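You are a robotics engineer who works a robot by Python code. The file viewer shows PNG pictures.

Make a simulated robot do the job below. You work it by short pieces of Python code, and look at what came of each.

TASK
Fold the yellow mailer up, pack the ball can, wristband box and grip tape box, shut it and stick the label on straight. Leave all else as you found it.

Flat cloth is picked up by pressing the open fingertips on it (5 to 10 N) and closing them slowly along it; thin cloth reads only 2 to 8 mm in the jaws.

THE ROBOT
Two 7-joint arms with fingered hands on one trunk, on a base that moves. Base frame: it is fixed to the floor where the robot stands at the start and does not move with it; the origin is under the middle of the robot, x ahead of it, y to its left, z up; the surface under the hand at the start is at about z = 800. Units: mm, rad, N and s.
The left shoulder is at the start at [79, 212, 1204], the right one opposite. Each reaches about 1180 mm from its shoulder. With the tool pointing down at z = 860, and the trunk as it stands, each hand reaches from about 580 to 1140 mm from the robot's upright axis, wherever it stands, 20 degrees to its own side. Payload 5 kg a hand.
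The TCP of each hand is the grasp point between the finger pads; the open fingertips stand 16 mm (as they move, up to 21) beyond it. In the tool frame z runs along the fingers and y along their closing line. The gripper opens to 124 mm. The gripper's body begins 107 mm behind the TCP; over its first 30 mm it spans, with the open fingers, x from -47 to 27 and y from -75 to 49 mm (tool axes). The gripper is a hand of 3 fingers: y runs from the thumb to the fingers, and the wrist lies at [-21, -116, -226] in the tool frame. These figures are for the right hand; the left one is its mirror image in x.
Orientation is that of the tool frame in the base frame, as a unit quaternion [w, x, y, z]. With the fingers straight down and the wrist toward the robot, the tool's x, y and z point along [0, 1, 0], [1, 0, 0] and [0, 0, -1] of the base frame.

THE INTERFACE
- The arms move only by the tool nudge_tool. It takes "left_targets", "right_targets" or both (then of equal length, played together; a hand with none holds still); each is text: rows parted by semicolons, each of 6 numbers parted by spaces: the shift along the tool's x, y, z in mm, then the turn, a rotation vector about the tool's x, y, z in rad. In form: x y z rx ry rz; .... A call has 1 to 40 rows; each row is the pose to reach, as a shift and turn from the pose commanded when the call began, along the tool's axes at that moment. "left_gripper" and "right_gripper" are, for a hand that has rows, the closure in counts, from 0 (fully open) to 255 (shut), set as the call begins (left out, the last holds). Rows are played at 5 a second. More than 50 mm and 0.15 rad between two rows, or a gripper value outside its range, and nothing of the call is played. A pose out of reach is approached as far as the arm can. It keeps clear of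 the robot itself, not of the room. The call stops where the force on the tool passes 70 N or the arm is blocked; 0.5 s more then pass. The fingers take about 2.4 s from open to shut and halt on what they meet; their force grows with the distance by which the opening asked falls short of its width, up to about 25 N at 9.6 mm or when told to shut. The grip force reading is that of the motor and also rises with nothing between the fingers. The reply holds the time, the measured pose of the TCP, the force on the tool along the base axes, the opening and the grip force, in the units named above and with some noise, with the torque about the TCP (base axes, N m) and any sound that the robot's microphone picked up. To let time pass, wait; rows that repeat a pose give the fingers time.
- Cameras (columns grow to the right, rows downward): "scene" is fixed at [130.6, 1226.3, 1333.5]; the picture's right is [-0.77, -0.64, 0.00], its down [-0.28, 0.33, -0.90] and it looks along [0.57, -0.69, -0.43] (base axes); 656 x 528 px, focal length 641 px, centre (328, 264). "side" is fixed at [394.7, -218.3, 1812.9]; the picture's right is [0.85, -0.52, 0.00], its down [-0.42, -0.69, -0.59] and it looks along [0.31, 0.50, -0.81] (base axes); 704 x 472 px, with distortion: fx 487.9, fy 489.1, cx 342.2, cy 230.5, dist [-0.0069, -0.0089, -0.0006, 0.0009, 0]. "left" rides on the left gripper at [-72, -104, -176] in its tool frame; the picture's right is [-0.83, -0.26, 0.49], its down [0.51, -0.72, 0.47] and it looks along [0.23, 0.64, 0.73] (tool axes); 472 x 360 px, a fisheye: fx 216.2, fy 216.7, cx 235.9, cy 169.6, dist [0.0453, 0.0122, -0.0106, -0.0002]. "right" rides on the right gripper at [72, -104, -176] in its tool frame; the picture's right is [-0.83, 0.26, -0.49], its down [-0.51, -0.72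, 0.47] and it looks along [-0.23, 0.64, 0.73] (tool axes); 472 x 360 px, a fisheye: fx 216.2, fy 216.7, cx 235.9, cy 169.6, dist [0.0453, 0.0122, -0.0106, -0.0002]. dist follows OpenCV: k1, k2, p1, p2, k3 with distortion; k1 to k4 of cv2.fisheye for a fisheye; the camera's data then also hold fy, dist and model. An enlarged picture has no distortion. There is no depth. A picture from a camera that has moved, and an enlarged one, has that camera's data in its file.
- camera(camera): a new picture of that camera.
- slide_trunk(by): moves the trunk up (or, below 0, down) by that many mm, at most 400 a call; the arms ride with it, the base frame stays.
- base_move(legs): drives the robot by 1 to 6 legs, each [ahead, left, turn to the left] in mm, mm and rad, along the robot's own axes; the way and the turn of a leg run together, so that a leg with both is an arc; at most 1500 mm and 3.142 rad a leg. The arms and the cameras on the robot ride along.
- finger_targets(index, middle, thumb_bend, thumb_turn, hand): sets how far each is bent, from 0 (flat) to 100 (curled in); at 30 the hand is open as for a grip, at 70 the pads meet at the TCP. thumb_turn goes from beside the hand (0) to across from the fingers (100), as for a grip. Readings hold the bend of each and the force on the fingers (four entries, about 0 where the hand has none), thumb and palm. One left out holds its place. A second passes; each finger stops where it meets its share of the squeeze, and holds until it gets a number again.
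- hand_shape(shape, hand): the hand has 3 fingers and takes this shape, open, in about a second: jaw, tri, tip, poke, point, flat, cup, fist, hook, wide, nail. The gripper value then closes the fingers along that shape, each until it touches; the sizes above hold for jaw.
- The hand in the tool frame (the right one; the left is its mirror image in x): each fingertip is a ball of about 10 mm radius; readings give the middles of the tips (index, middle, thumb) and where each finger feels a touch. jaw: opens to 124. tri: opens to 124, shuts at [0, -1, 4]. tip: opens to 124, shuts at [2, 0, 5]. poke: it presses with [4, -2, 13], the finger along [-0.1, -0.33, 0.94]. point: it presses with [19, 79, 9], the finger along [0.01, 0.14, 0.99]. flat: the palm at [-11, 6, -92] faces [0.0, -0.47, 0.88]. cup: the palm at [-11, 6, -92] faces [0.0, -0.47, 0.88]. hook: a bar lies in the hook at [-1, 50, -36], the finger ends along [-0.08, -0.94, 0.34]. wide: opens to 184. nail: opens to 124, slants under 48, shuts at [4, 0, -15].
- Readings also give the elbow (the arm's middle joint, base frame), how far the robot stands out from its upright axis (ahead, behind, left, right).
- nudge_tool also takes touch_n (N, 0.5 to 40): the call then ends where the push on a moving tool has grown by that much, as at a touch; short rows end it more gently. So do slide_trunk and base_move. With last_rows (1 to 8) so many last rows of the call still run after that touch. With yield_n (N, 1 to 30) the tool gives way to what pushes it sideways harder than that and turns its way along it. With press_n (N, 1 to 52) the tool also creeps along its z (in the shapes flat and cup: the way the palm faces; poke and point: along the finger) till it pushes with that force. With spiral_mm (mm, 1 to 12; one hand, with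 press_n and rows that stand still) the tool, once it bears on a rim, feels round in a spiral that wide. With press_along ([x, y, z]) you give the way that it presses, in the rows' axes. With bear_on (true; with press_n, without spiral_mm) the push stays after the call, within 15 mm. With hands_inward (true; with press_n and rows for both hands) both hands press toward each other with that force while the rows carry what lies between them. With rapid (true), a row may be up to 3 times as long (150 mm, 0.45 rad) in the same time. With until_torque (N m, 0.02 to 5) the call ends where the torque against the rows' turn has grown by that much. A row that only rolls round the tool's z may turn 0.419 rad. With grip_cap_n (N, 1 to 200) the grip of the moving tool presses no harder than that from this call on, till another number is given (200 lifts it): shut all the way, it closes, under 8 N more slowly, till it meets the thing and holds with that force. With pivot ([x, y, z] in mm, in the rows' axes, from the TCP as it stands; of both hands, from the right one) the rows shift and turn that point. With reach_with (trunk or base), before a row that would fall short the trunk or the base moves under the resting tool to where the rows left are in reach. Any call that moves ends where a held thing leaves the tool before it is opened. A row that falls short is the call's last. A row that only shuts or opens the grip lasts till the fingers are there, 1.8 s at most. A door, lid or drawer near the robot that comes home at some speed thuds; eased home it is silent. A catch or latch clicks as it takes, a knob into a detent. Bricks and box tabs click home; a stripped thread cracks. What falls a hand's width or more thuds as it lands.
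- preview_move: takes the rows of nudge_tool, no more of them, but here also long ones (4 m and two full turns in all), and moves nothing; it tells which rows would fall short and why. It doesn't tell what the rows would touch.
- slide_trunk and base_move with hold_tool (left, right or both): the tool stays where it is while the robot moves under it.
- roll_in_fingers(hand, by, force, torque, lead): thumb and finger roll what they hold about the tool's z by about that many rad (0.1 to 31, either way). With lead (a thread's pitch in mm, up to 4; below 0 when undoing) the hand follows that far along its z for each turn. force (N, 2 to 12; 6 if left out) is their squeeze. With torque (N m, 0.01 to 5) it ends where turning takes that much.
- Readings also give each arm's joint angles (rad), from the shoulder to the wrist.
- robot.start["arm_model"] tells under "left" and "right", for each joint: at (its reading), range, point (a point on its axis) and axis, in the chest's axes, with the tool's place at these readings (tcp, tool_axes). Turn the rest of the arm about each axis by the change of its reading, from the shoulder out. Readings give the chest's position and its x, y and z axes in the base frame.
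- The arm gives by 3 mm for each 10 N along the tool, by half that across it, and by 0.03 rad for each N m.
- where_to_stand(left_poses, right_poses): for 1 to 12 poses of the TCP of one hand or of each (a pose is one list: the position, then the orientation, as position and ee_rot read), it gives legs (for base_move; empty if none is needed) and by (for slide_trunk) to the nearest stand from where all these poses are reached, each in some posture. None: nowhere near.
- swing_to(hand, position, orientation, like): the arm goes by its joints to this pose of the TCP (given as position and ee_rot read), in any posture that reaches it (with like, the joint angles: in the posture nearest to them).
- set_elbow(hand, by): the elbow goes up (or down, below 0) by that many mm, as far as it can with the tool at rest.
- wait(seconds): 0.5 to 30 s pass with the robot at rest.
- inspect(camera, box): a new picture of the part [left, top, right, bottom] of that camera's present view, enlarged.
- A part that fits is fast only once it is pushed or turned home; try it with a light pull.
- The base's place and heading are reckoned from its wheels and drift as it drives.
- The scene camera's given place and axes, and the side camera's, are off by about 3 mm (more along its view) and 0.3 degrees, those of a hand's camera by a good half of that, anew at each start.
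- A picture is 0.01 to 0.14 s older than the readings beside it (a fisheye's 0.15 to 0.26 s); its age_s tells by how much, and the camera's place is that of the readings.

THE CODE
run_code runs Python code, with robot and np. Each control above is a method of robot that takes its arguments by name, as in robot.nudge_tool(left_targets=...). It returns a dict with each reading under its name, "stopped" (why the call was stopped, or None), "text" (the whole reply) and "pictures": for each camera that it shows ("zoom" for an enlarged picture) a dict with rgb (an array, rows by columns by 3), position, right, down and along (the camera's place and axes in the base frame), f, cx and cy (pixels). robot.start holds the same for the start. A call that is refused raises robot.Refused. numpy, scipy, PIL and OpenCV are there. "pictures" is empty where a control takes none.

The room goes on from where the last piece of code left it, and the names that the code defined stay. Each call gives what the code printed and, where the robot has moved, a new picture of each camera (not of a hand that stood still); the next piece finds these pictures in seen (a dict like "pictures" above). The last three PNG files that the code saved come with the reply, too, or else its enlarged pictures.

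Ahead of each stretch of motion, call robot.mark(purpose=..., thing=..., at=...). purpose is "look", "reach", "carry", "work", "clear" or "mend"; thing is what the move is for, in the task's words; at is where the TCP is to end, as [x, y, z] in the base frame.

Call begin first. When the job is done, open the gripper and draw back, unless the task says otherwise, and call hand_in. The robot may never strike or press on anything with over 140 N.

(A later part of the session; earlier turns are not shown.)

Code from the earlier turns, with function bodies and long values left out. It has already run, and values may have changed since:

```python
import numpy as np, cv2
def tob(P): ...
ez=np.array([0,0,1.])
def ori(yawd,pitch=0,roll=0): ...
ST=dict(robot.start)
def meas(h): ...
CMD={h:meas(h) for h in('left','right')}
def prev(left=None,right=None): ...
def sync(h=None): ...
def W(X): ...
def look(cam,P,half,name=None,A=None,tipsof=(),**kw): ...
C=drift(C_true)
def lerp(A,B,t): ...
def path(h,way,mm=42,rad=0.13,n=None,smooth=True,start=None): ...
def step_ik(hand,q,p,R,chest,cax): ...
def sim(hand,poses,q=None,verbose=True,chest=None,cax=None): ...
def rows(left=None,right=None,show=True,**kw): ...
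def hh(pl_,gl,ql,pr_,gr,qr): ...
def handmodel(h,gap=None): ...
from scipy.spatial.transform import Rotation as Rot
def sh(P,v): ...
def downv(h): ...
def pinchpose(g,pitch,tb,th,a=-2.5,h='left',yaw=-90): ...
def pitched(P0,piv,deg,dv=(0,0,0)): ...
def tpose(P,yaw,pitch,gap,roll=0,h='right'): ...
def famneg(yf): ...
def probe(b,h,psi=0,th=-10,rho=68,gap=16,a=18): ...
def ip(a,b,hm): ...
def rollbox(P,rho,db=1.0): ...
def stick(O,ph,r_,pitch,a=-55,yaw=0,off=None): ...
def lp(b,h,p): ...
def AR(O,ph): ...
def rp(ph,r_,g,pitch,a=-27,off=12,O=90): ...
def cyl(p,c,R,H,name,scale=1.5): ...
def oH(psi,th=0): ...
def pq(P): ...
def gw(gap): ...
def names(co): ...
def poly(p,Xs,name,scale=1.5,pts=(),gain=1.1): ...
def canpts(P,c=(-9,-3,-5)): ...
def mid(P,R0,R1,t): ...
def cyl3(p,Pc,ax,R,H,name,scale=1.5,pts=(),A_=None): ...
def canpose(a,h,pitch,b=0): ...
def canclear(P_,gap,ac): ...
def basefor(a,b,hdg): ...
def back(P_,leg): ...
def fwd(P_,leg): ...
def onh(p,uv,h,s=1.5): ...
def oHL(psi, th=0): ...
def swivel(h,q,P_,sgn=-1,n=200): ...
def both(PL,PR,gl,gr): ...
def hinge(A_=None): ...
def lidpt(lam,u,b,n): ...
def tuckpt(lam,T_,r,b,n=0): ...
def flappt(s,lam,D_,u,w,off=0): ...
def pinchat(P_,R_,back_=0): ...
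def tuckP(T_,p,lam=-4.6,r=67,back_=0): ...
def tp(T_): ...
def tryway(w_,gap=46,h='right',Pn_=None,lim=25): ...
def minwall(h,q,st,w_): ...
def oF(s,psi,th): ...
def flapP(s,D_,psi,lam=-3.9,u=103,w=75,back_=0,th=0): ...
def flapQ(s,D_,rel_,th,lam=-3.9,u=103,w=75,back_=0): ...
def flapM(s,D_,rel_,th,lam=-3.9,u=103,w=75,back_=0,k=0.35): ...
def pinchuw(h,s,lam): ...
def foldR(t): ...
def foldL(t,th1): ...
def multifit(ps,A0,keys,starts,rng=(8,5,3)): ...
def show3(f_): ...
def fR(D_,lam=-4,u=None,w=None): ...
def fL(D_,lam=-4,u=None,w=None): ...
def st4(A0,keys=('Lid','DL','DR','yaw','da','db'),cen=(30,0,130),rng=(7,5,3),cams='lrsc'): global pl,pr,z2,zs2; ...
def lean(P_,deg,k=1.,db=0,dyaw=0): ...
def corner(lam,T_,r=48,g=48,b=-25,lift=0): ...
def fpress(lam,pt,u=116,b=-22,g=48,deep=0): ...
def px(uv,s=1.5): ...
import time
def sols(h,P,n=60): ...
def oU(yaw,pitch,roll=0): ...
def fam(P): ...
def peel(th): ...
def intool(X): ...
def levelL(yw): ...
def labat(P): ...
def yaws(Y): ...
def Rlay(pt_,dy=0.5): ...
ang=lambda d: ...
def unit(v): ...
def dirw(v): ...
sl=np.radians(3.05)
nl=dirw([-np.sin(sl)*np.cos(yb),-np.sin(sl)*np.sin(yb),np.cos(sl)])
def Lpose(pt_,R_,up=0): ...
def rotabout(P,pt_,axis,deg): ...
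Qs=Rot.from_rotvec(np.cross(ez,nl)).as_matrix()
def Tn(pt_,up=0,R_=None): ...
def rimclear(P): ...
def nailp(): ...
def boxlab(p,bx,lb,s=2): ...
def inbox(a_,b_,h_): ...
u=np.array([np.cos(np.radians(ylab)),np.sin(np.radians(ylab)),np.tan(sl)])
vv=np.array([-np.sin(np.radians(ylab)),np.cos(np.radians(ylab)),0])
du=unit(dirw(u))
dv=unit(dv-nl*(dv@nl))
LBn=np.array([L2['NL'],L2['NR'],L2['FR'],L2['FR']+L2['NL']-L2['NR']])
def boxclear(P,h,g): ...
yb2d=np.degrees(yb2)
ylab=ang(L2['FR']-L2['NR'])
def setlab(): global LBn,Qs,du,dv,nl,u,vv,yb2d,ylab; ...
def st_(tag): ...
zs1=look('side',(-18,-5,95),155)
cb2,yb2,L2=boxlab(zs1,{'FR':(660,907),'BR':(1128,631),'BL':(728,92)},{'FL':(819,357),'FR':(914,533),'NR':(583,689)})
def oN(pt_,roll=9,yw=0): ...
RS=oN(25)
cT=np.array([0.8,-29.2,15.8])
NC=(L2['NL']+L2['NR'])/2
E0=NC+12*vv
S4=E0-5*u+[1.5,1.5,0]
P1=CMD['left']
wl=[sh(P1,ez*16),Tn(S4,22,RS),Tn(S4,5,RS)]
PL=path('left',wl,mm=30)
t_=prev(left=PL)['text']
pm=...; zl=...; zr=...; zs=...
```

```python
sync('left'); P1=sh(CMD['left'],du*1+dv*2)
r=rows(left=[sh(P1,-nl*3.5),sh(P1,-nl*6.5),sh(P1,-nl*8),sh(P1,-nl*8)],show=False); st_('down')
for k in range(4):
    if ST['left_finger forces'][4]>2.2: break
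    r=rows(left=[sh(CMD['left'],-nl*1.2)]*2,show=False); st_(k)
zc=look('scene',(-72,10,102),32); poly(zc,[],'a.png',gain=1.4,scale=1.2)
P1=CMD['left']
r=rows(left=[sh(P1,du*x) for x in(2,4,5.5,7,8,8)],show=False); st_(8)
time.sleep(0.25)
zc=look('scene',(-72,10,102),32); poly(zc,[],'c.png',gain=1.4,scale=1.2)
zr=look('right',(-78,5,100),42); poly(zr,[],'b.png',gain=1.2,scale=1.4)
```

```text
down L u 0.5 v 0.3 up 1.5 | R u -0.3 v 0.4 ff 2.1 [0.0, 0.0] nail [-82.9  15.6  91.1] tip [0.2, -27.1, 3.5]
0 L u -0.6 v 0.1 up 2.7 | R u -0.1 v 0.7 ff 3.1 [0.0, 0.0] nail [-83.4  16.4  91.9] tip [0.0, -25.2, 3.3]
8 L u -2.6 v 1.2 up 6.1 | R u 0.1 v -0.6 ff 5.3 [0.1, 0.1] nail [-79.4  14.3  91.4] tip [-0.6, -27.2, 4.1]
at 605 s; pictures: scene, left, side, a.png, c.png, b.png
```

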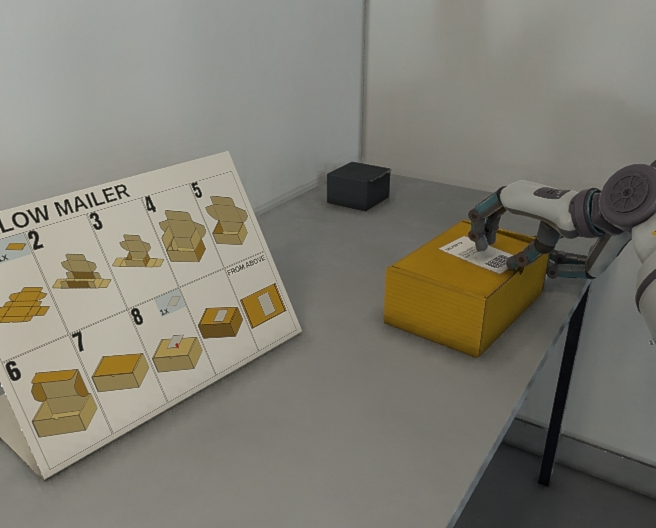

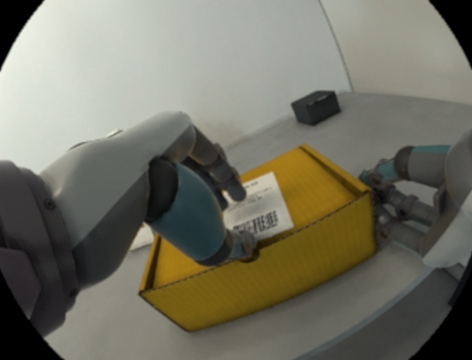

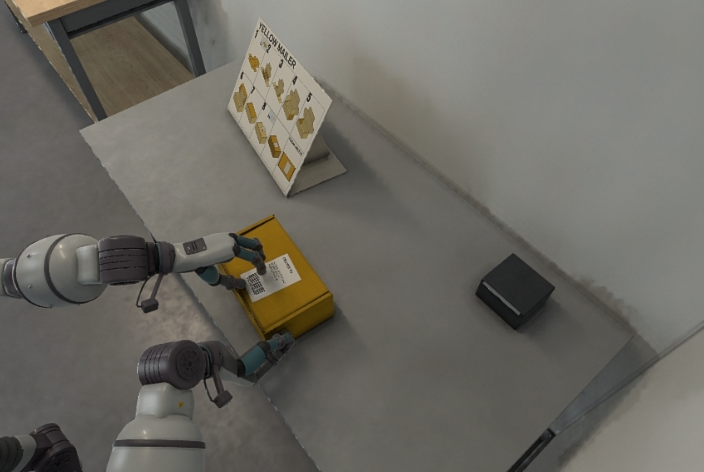

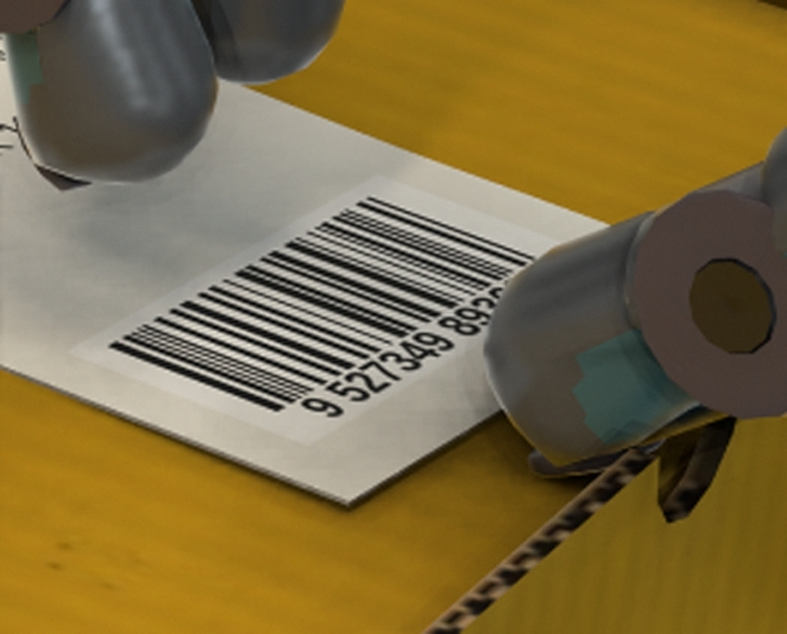

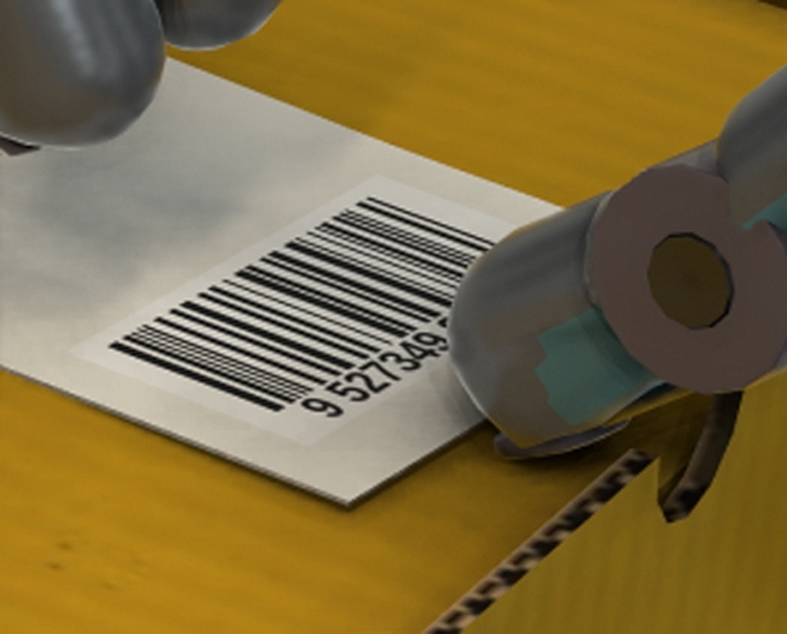

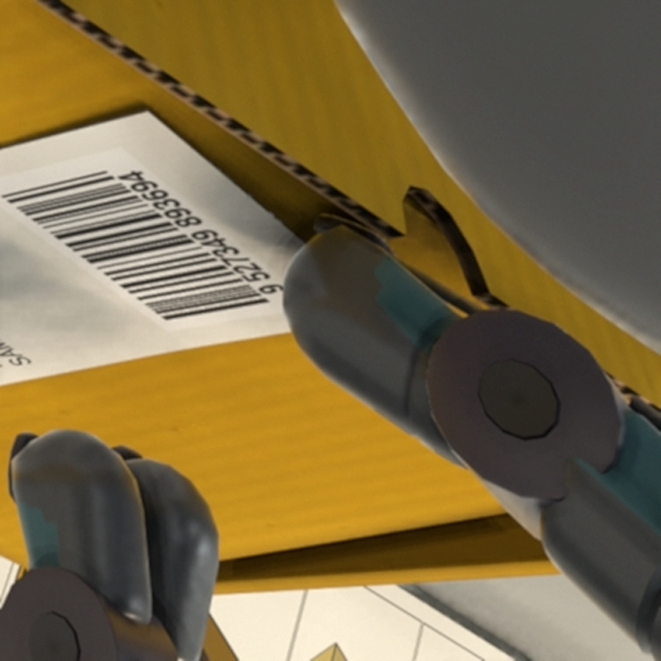

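```python
for s_,nm in (((9.5,11,12,12),'a.png'),((13.5,15,15),'b.png')):
    r=rows(left=[sh(P1,du*x+nl*1.0) for x in s_],show=False); st_(s_[-1])
    zc=look('scene',(-68,10,102),32); poly(zc,[],nm,gain=1.4,scale=1.2)
time.sleep(0.25)
zr=look('right',(-74,5,100),42); poly(zr,[],'c.png',gain=1.2,scale=1.4)
```

```text
12 L u -2.1 v 1.2 up 2.9 | R u 1.0 v 0.3 ff 4.2 [0.0, 0.0] nail [-73.9  14.2  92.3] tip [-0.6, -27.2, 4.1]
15 L u -1.8 v -0.1 up 1.5 | R u 0.1 v 0.5 ff 4.1 [0.0, 0.1] nail [-70.2  12.5  91.4] tip [-0.3, -26.3, 3.9]
at 607 s; pictures: scene, left, side, a.png, b.png, c.png
```

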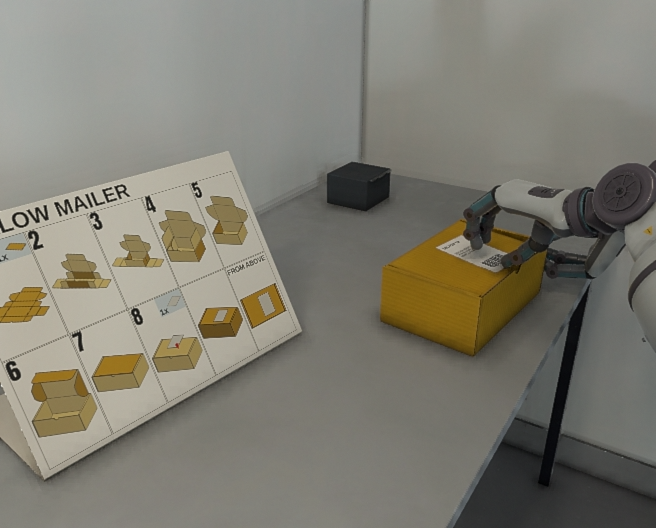

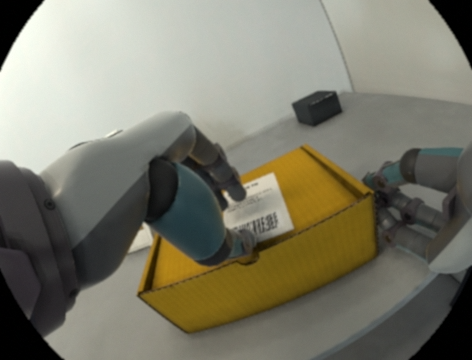

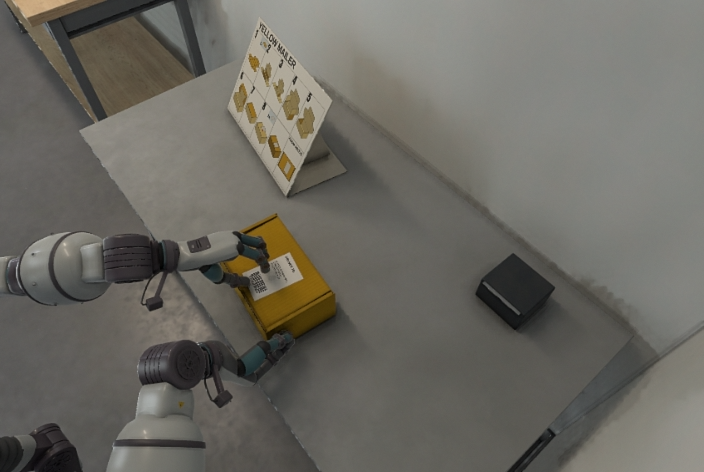

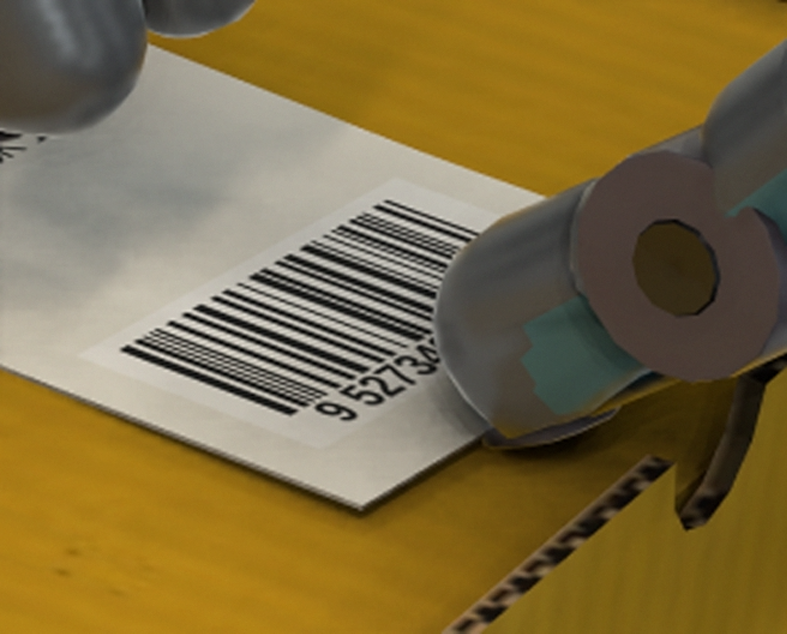

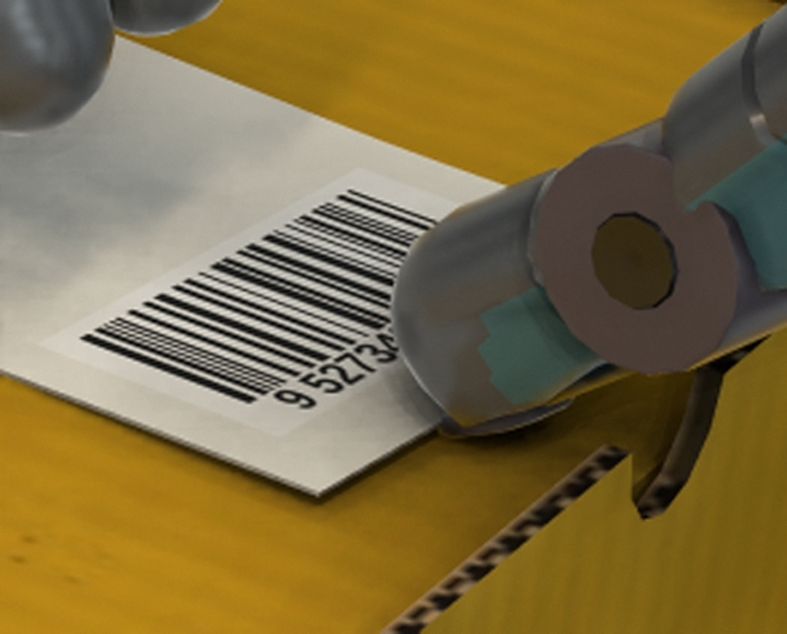

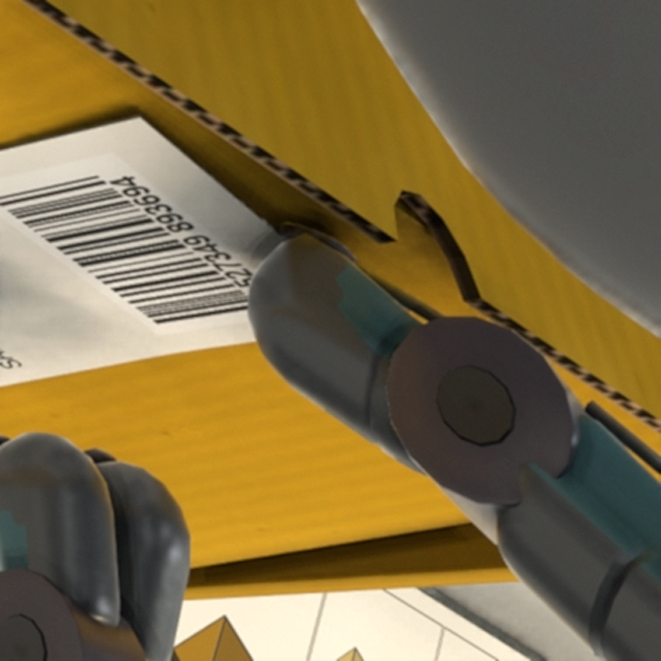

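```python
zs1=look('side',(-15,-5,95),155); poly(zs1,[],'a.png',gain=1.4,scale=2)
```

```text
at 607 s; pictures: a.png
```

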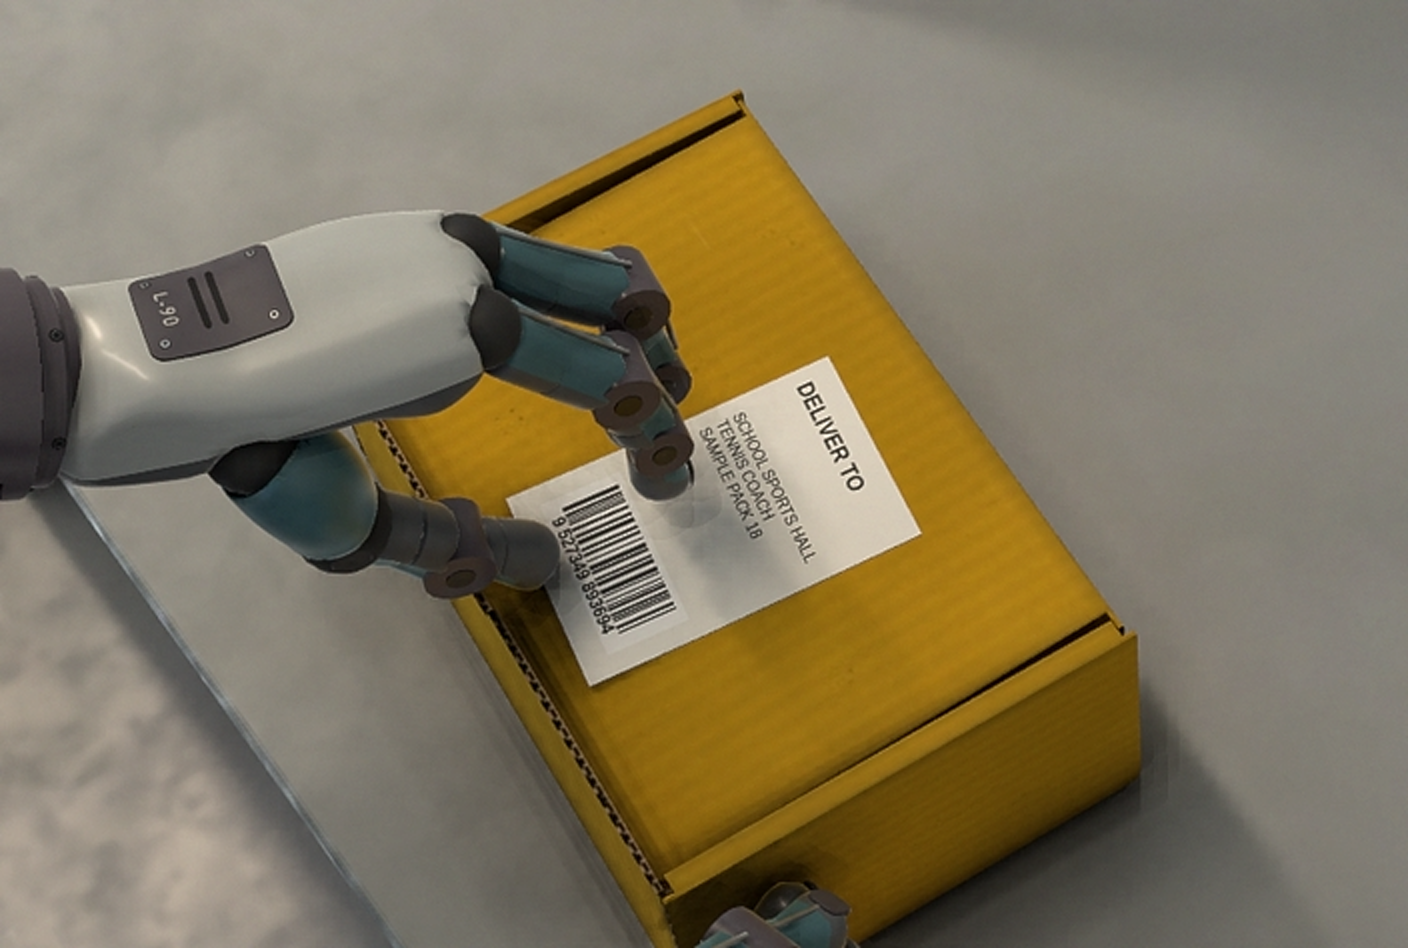

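```python
cb2,yb2,L2=boxlab(zs1,{'FR':(667,903),'BR':(1137,635),'BL':(741,90)},{'FL':(829,357),'FR':(921,533),'NR':(591,686),'NL':(506,497)}); setlab()
NC=(L2['NL']+L2['NR'])/2
def lidh(a_): return 100.3+(a_-50)*np.tan(sl)
Ph,rh,Nh=handmodel('right',0)
def knuckle(a_,b_,yw,pt_,up=0):
    R_=oU(yb2d+yw,pt_); Z_=Ph@R_.T; k=(Z_@nl-rh).argmin(); return (W(inbox(a_,b_,lidh(a_)))+nl*(rh[k]+up)-Z_[k],R_)
cT=np.array([0.8,-29.2,15.8])
def hookp(th,pt_,r_=38):   # nail tip on the arc about the fold
    t=np.radians(th); return (W(NC)+du*(38-r_*np.cos(t))+nl*r_*np.sin(t)-oN(pt_)@cT,oN(pt_))
Lposes=[hookp(0,25),hookp(45,40),hookp(90,52),hookp(120,52)]
qL=np.array(ST['left_joint angles']); qs=[]
for P in Lposes:
    for p_ in path('left',[P]): pass
    qL=step_ik('left',step_ik('left',qL,*P,ST['chest position'],ST['chest axes'])[0],*P,ST['chest position'],ST['chest axes'])[0]; qs.append(qL.copy()); print(qL.round(2),boxclear(P,'left',30))
for a_,b_,yw,pt_ in ((10,-88,15,56),(10,-88,25,56),(30,-88,25,56),(30,-88,35,56)):
    K=knuckle(a_,b_,yw,pt_)
    w_=[(W(inbox(-42,-175,100)),oU(yb2d+10,78)),(W(inbox(-20,-165,175)),oU(yb2d+yw*.7,66)),knuckle(a_,b_,yw,pt_,22),K]
    q,mw,_,es=minwall('right',np.array(ST['right_joint angles']),CMD['right'],w_)
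    print((a_,b_,yw,pt_),q.round(2),mw,es[-1],[hh(P,30,q_,K,0,q) for P,q_ in zip(Lposes,qs)])
```

```text
box centre [-13.9  -3. ] yaw -11.64 res 0.8
FL [4.090e+01 1.000e-01 1.005e+02] in box [53.1 14.1]
FR [ 17.5 -71.4 100. ] in box [ 44.6 -60.7]
NR [-90.3 -37.1  94. ] in box [-67.9 -48.9]
NL [-66.9  36.   94.5] in box [-59.8  27.6]
FR NR skew -6.0 113.3
FL NL skew -6.81 113.8
FL FR skew -6.47 75.3
NL NR skew -6.11 76.9
[ 0.56  0.26 -0.8   2.   -0.13 -1.    0.74] (-4, 'thumb', [-66.0, -9.0, 107.0], 96)
[ 0.45  0.23 -0.76  2.02 -0.43 -0.77  0.85] (22, 'thumb', [-59.0, -10.0, 133.0], 123)
[ 0.35  0.13 -0.67  1.94 -0.73 -0.5   0.98] (33, 'thumb', [-35.0, -13.0, 144.0], 134)
[ 0.38  0.11 -0.66  1.89 -0.73 -0.48  0.99] (29, 'thumb', [-16.0, -15.0, 140.0], 130)
(10, -88, 15, 56) [ 0.8   0.59 -0.59  1.86  0.63 -1.68 -2.52] 105 (-420, -348, 214) [(49, 'index', 'palmB'), (46, 'index', 'flange'), (38, 'index', 'flange'), (37, 'index', 'flange')]
(10, -88, 25, 56) [ 0.82  0.64 -0.62  1.86  0.72 -1.62 -2.66] 97 (-420, -366, 228) [(53, 'index', 'middle'), (52, 'index', 'flange'), (44, 'index', 'flange'), (43, 'index', 'flange')]
(30, -88, 25, 56) [ 0.85  0.63 -0.62  1.81  0.72 -1.61 -2.69] 97 (-409, -360, 232) [(58, 'index', 'palmB'), (56, 'index', 'palmB'), (48, 'index', 'flange'), (45, 'index', 'flange')]
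(30, -88, 35, 56) [ 0.87  0.67 -0.66  1.8   0.81 -1.55 -2.85] 77 (-408, -375, 245) [(63, 'index', 'middle'), (63, 'index', 'flange'), (54, 'index', 'flange'), (50, 'index', 'flange')]
at 607 s; pictures: none, as the robot has not moved
```

```python
K=knuckle(20,-92,15,56)
w_=[(W(inbox(-42,-172,95)),oU(yb2d+9,79)),(W(inbox(-15,-168,165)),oU(yb2d+12,66)),knuckle(20,-92,15,56,24),knuckle(20,-92,15,56,5)]
PR=path('right',w_,mm=34); print(len(PR),[boxclear(P,'right',0)[0] for P in PR],both([CMD['left']]*len(PR),PR,30,0)); q,w=sim('right',PR); t_=prev(right=PR)['text']
if t_.startswith('every') and w['wall']>70:
    robot.mark(purpose='mend',thing='mailer',at=K[0].round().tolist())
    r=rows(right=PR,grip_cap_n=25)
    pa=(CMD['right'][1].T@(-nl)).round(3).tolist()
    r=rows(right=[CMD['right']]*8,press_n=20,press_along=pa,bear_on=True); print(ST['right_finger forces'],ST['right_touch'],ST['right_fingertips'],ST.get('right_mean force'))
    st_('held')
    zc=look('scene',(-20,-30,110),100); poly(zc,[],'a.png',gain=1.4)
    zl=look('left',(-30,-30,100),90); poly(zl,[],'c.png',gain=1.2)
```

```text
7 [13, 17, 25, 23, 21, 21, 3] [68, 86, 108, 98, 84, 71, 62]
right q [ 0.82  0.59 -0.58  1.85  0.64 -1.68 -2.53] err 0.2 elbow [-415. -348.  218.] wrist [-81. -94. 359.] {'tab': 189, 'wall': 111, 'board': 407}
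t 608.7 stopped: None ["right joints allow a turn about the tool's z of: [3.491, -2.094]", 'stops so far: 1']
  l tcp [-52.7   3.6 119.4] F [ 0.  -0.3  1.7] gap 31.2 ff [0.0, 0.1, 0.1, 0.0, 2.8, 0.0] elb [-505.  427.  110.] 
     tips [[-31.8, -10.5, 127.4], [-24.4, 12.2, 123.6], [-73.9, 7.8, 103.9]]
  r tcp [  42.3 -107.4  138.1] F [ 0.3 -0.6 -0.7] gap 0.0 ff [0.0, 0.0, 0.1, 0.0, 0.0, 0.0] elb [-413. -346.  215.] 
     tips [[43.2, -111.1, 130.8], [42.8, -92.2, 134.1], [46.1, -104.3, 141.1]]
t 610.5 stopped: None ["right joints allow a turn about the tool's z of: [3.491, -0.873]", 'stops so far: 1']
  l tcp [-56.    5.  118.5] F [ 0.9 -0.2  3.2] gap 30.4 ff [0.0, 0.1, 0.0, 0.1, 3.2, 0.0] elb [-509.  426.  110.] 
     tips [[-35.0, -9.1, 126.5], [-27.7, 13.7, 122.7], [-77.2, 9.1, 103.0]]
  r tcp [  43.8 -108.7  120. ] F [-0.4 -0.7 19.2] gap 0.0 ff [0.1, 19.9, 0.0, 0.1, 0.0, 0.0] elb [-417. -346.  214.] 
     tips [[44.7, -112.3, 112.7], [44.3, -94.0, 119.4], [48.2, -105.7, 123.7]]
[0.1, 19.9, 0.0, 0.1, 0.0, 0.0] [None, [-15.7, 48.1, -29.8], None] [[3.7, 5.6, 4.7], [-14.7, -0.1, 1.5], [-2.8, -5.6, 1.7]] [0.2, -0.35, 9.94]
held L u 1.1 v 0.1 up 3.1 | R u 0.9 v -0.7 ff 3.2 [0.0, 0.1] nail [-72.5  12.8  91.3] tip [-0.3, -26.3, 3.9]
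at 611 s; pictures: scene, right, side, a.png, c.png
```

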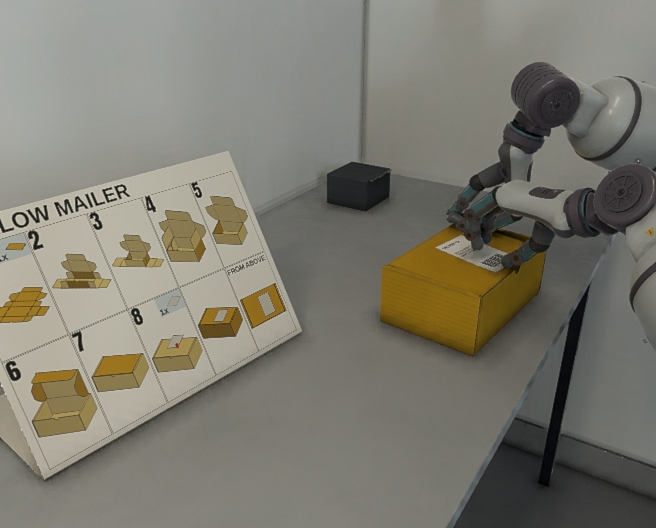

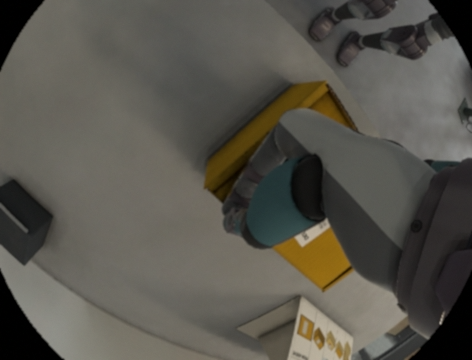

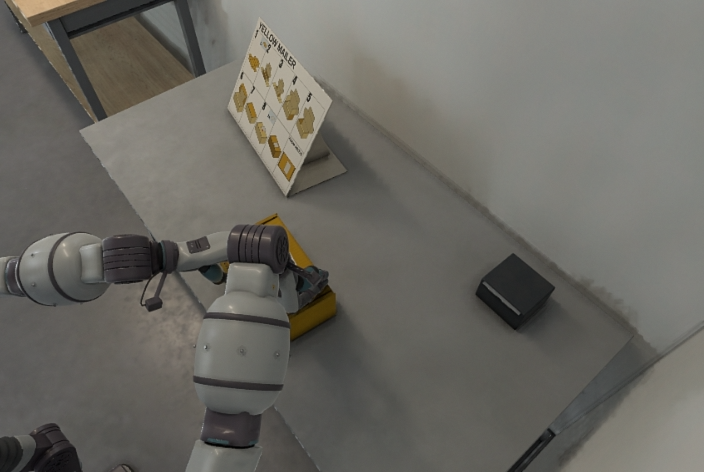

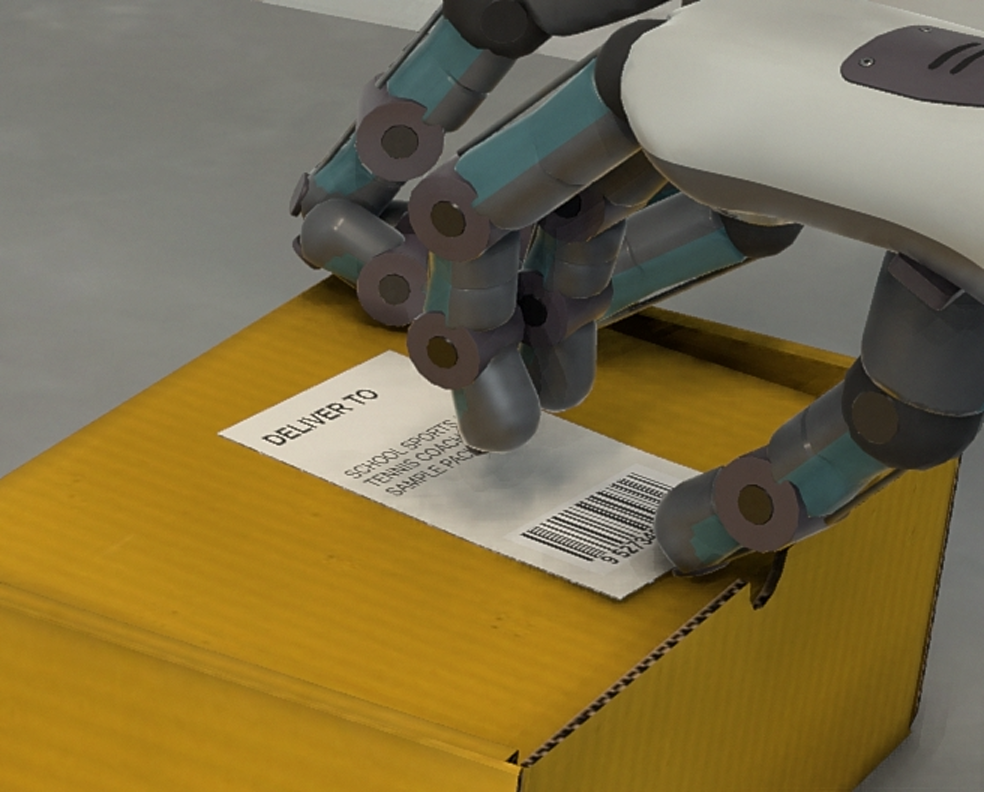

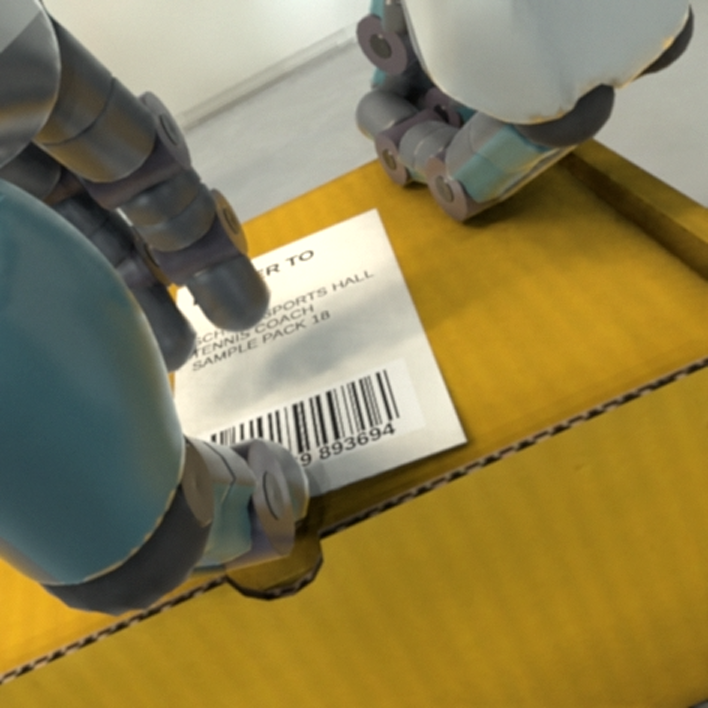

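```python
RS=oN(25,4,14); cC=np.array([-5.5,-30.3,16.2])
pm,Rm=meas('left'); print('corner now',tob(pm+Rm@cC).round(1),'NC',NC.round(1),'cmd-meas',(tob(CMD['left'][0])-tob(pm)).round(1))
P1=CMD['left']; wc=P1[0]+P1[1]@cC
cur=tob(pm+Rm@cC); dvv=(cur-NC)@vv; print('v now',dvv,'u now',(cur-NC)@u)
wt=wc+dv*(dvv+2)-du*3
PA=(wt+nl*4-RS@cC,RS); PB=(wt-nl*3.5-RS@cC,RS)
print(hh(PB,30,np.array(ST['left_joint angles']),CMD['right'],0,np.array(ST['right_joint angles'])))
robot.mark(purpose='mend',thing='label',at=(PB[0]+du*12).round().tolist())
r=rows(left=[sh(P1,nl*3-du*2),lerp(sh(P1,nl*4-du*2),PA,.5),PA,sh(PA,-nl*4),PB,PB],show=False); st_('set')
P1=CMD['left']
for s_,nm in (((2,4,6,8,8),'a.png'),((9.5,11,12,12),'b.png'),((13.5,15,16,16),'c.png')):
    r=rows(left=[sh(P1,du*x) for x in s_],show=False); st_(s_[-1])
    zc=look('scene',(-68,0,102),32); poly(zc,[],nm,gain=1.4,scale=1.2)
    if np.linalg.norm(ST['left_force'])>24: break
print(ST['right_force'],ST.get('right_still pressing with'))
```

```text
corner now [-77.2   1.8  91.1] NC [-78.6  -0.6  94.2] cmd-meas [ 3.2 -0.4  1.1]
v now 2.6418090519636803 u now 0.42501371648968
(51, 'palmA', 'flange')
set L u -0.7 v 1.0 up 3.8 | R u 0.9 v -1.0 ff 4.9 [0.0, 0.1] nail [-77.6  -1.3  92.2] tip [-0.1, -24.6, 2.4]
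8 L u -4.0 v 0.8 up 8.2 | R u 1.1 v 0.0 ff 8.6 [0.0, 0.0] nail [-75.   -3.3  91.9] tip [-0.7, -27.3, 3.4]
12 L u -9.4 v 0.0 up 9.7 | R u 3.3 v -1.0 ff 14.1 [0.0, 0.0] nail [-75.3  -3.6  93. ] tip [0.3, -29.0, 3.4]
16 L u -9.9 v 2.0 up 5.6 | R u 3.0 v -0.3 ff 18.0 [0.1, 0.0] nail [-71.4  -2.5  94.1] tip [0.8, -26.8, 2.9]
[1.9, -0.6, 19.7] 20
at 616 s; pictures: scene, left, side, a.png, b.png, c.png
```

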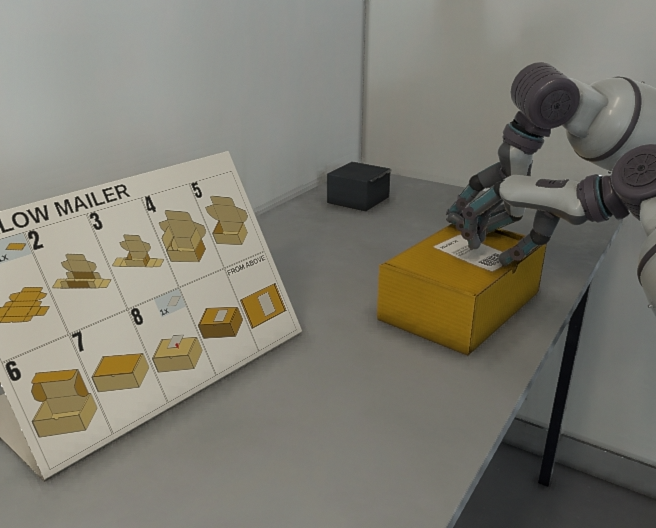

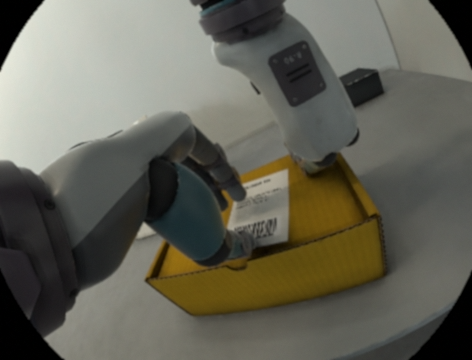

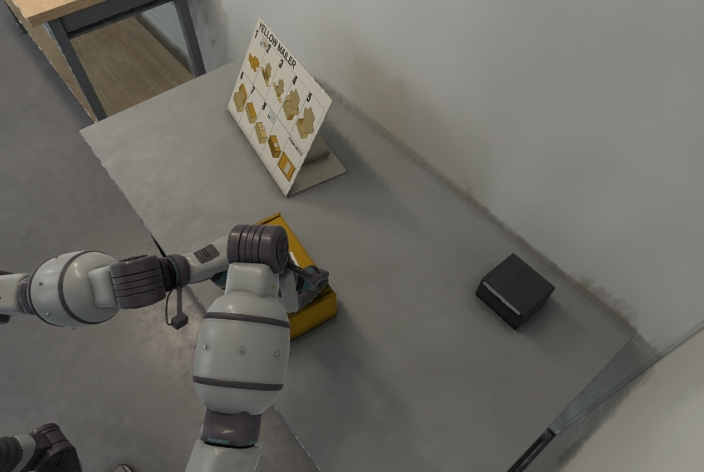

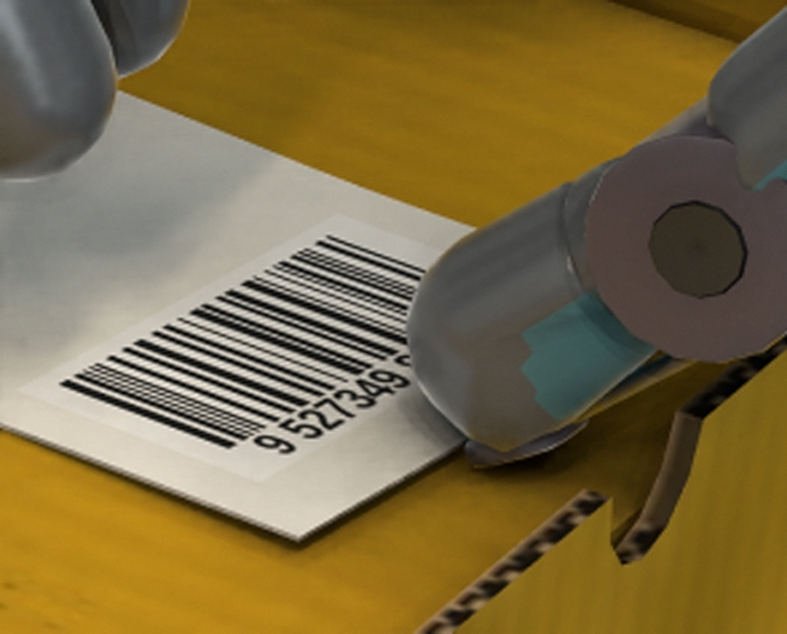

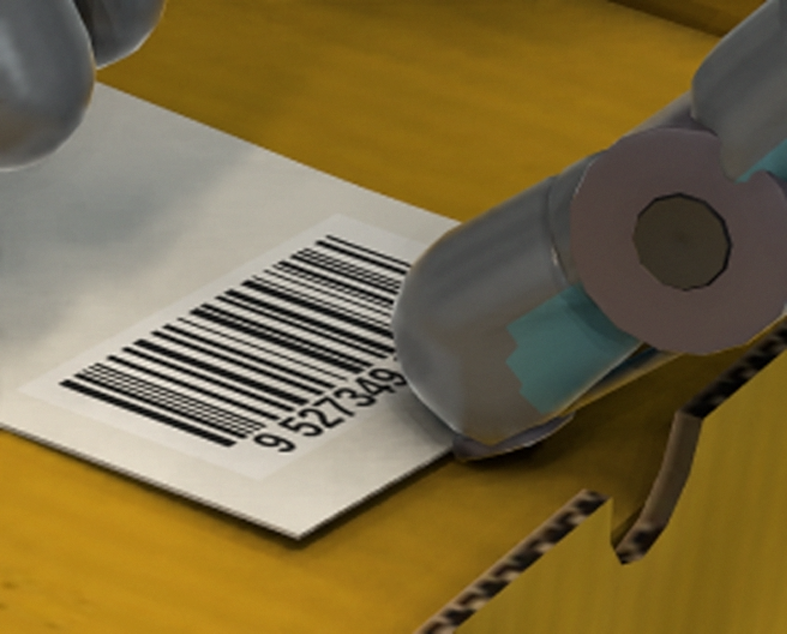

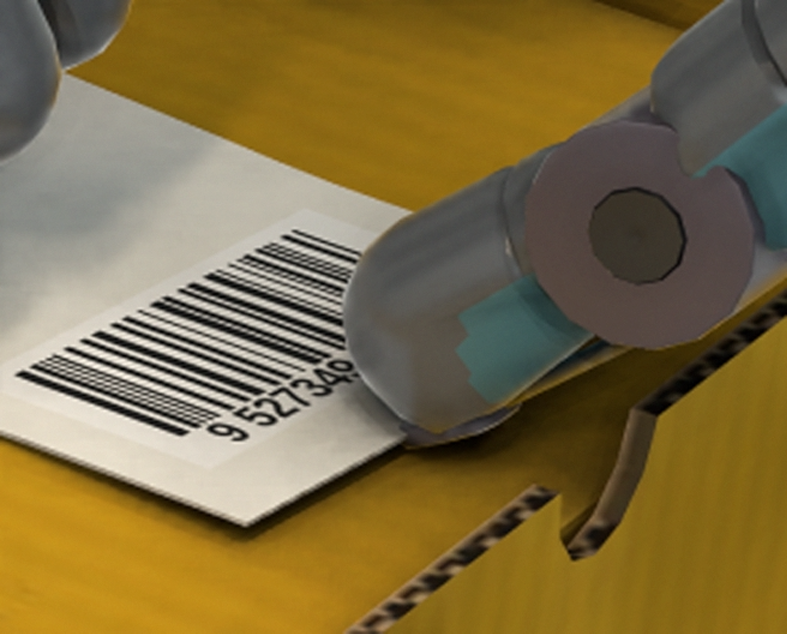

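```python
zc=look('scene',(-72,2,96),14); poly(zc,[],'a.png',gain=1.6,scale=1.3)
zl=look('left',(-72,-12,96),34); poly(zl,[],'c.png',gain=1.3,scale=1.5)
zr=look('right',(-72,-12,96),50); poly(zr,[],'b.png',gain=1.3,scale=1.3)
```

```text
at 616 s; pictures: a.png, c.png, b.png
```

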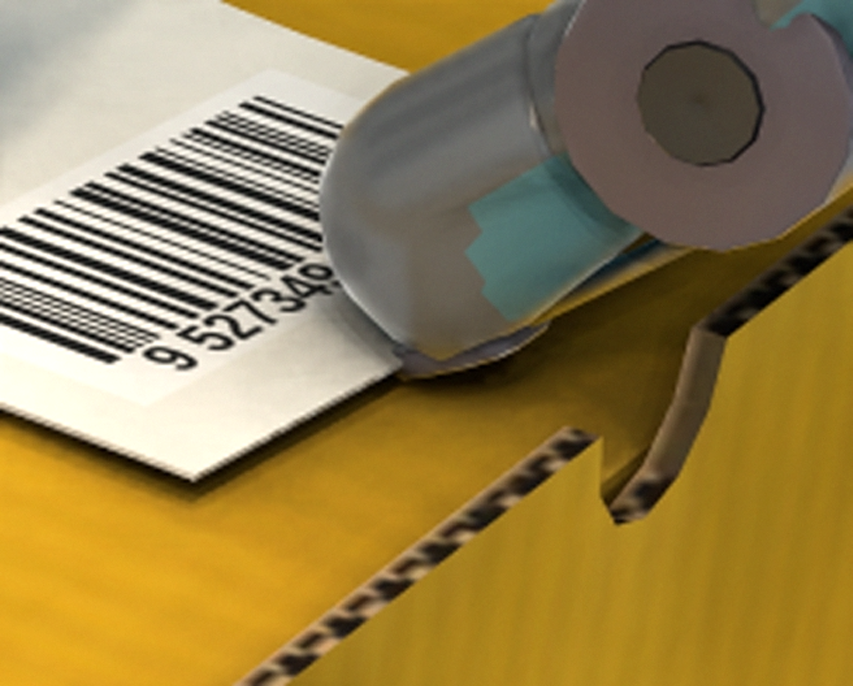

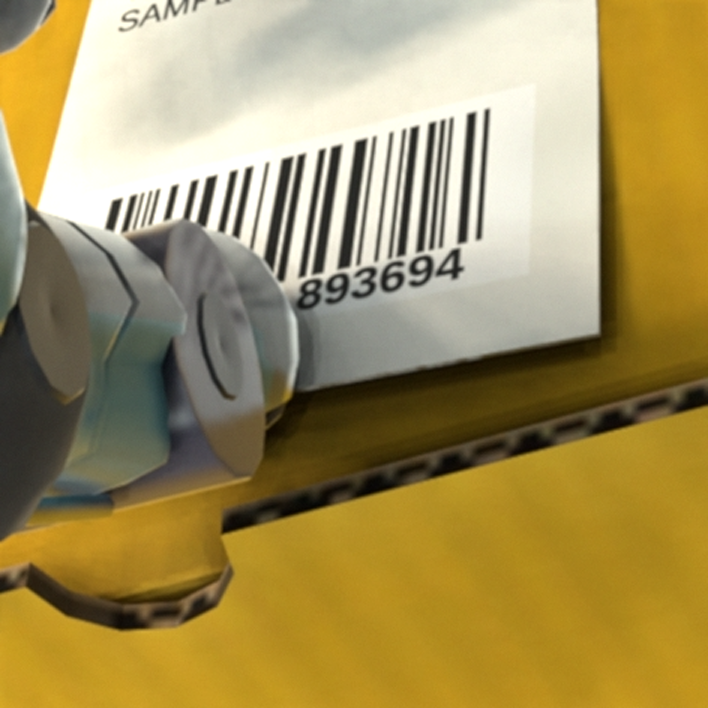

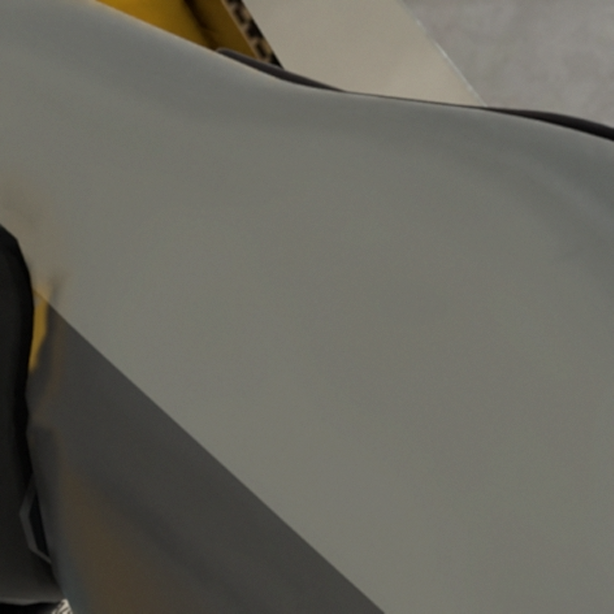

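```python
pm,Rm=meas('left'); P1=CMD['left']; print('cmd-meas u,v,n',[round(float((P1[0]-pm)@d_),1) for d_ in(du,-dv,nl)],ST['left_fingertips'][2])
cH=np.array([-2.5,-29.8,16.0])
E_=P1[0]+P1[1]@cH-du*6.8+nl*3.0      # command for the nail at the edge with no load (estimate)
HG=E_+du*38-nl*1.5                     # the fold
def arc(th,pt_,roll,yw,pre=2.3):
    t=np.radians(th); R_=oN(pt_,roll,yw); return (HG+(38-pre)*(-du*np.cos(t)+nl*np.sin(t))-R_@cH,R_)
def rep(th):
    F=np.array(ST['left_force']); t=np.radians(th); rad=-du*np.cos(t)+nl*np.sin(t); tan=du*np.sin(t)+nl*np.cos(t)
    print(th,'radial %.1f tang %.1f'%(F@rad,F@tan),'ff',ST['left_finger forces'][4],'tip',ST['left_fingertips'][2],'touch',ST['left_touch'][2] if ST['left_touch'] else None)
robot.mark(purpose='mend',thing='label',at=arc(90,50,9,0)[0].round().tolist())
r=rows(left=[lerp(P1,arc(3,25,4,14,3.5),.5),arc(3,25,4,14,3.5),arc(6,25,5,13,3.2),arc(9,25,6,12,3),arc(12,25,7,11,3),arc(12,25,7,11,3)],show=False); rep(12)
zc=look('scene',(-62,0,104),34); poly(zc,[],'a.png',gain=1.4,scale=1.3)
time.sleep(0.2); zl=look('left',(-65,-10,100),45); poly(zl,[],'c.png',gain=1.3,scale=1.3)
```

```text
cmd-meas u,v,n [5.1, 1.2, -3.9] [0.8, -26.8, 2.9]
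12 radial 4.8 tang 0.1 ff 24.7 tip [0.4, -24.7, 2.8] touch [-1.8, -29.9, 11.9]
at 618 s; pictures: scene, left, side, a.png, c.png
```

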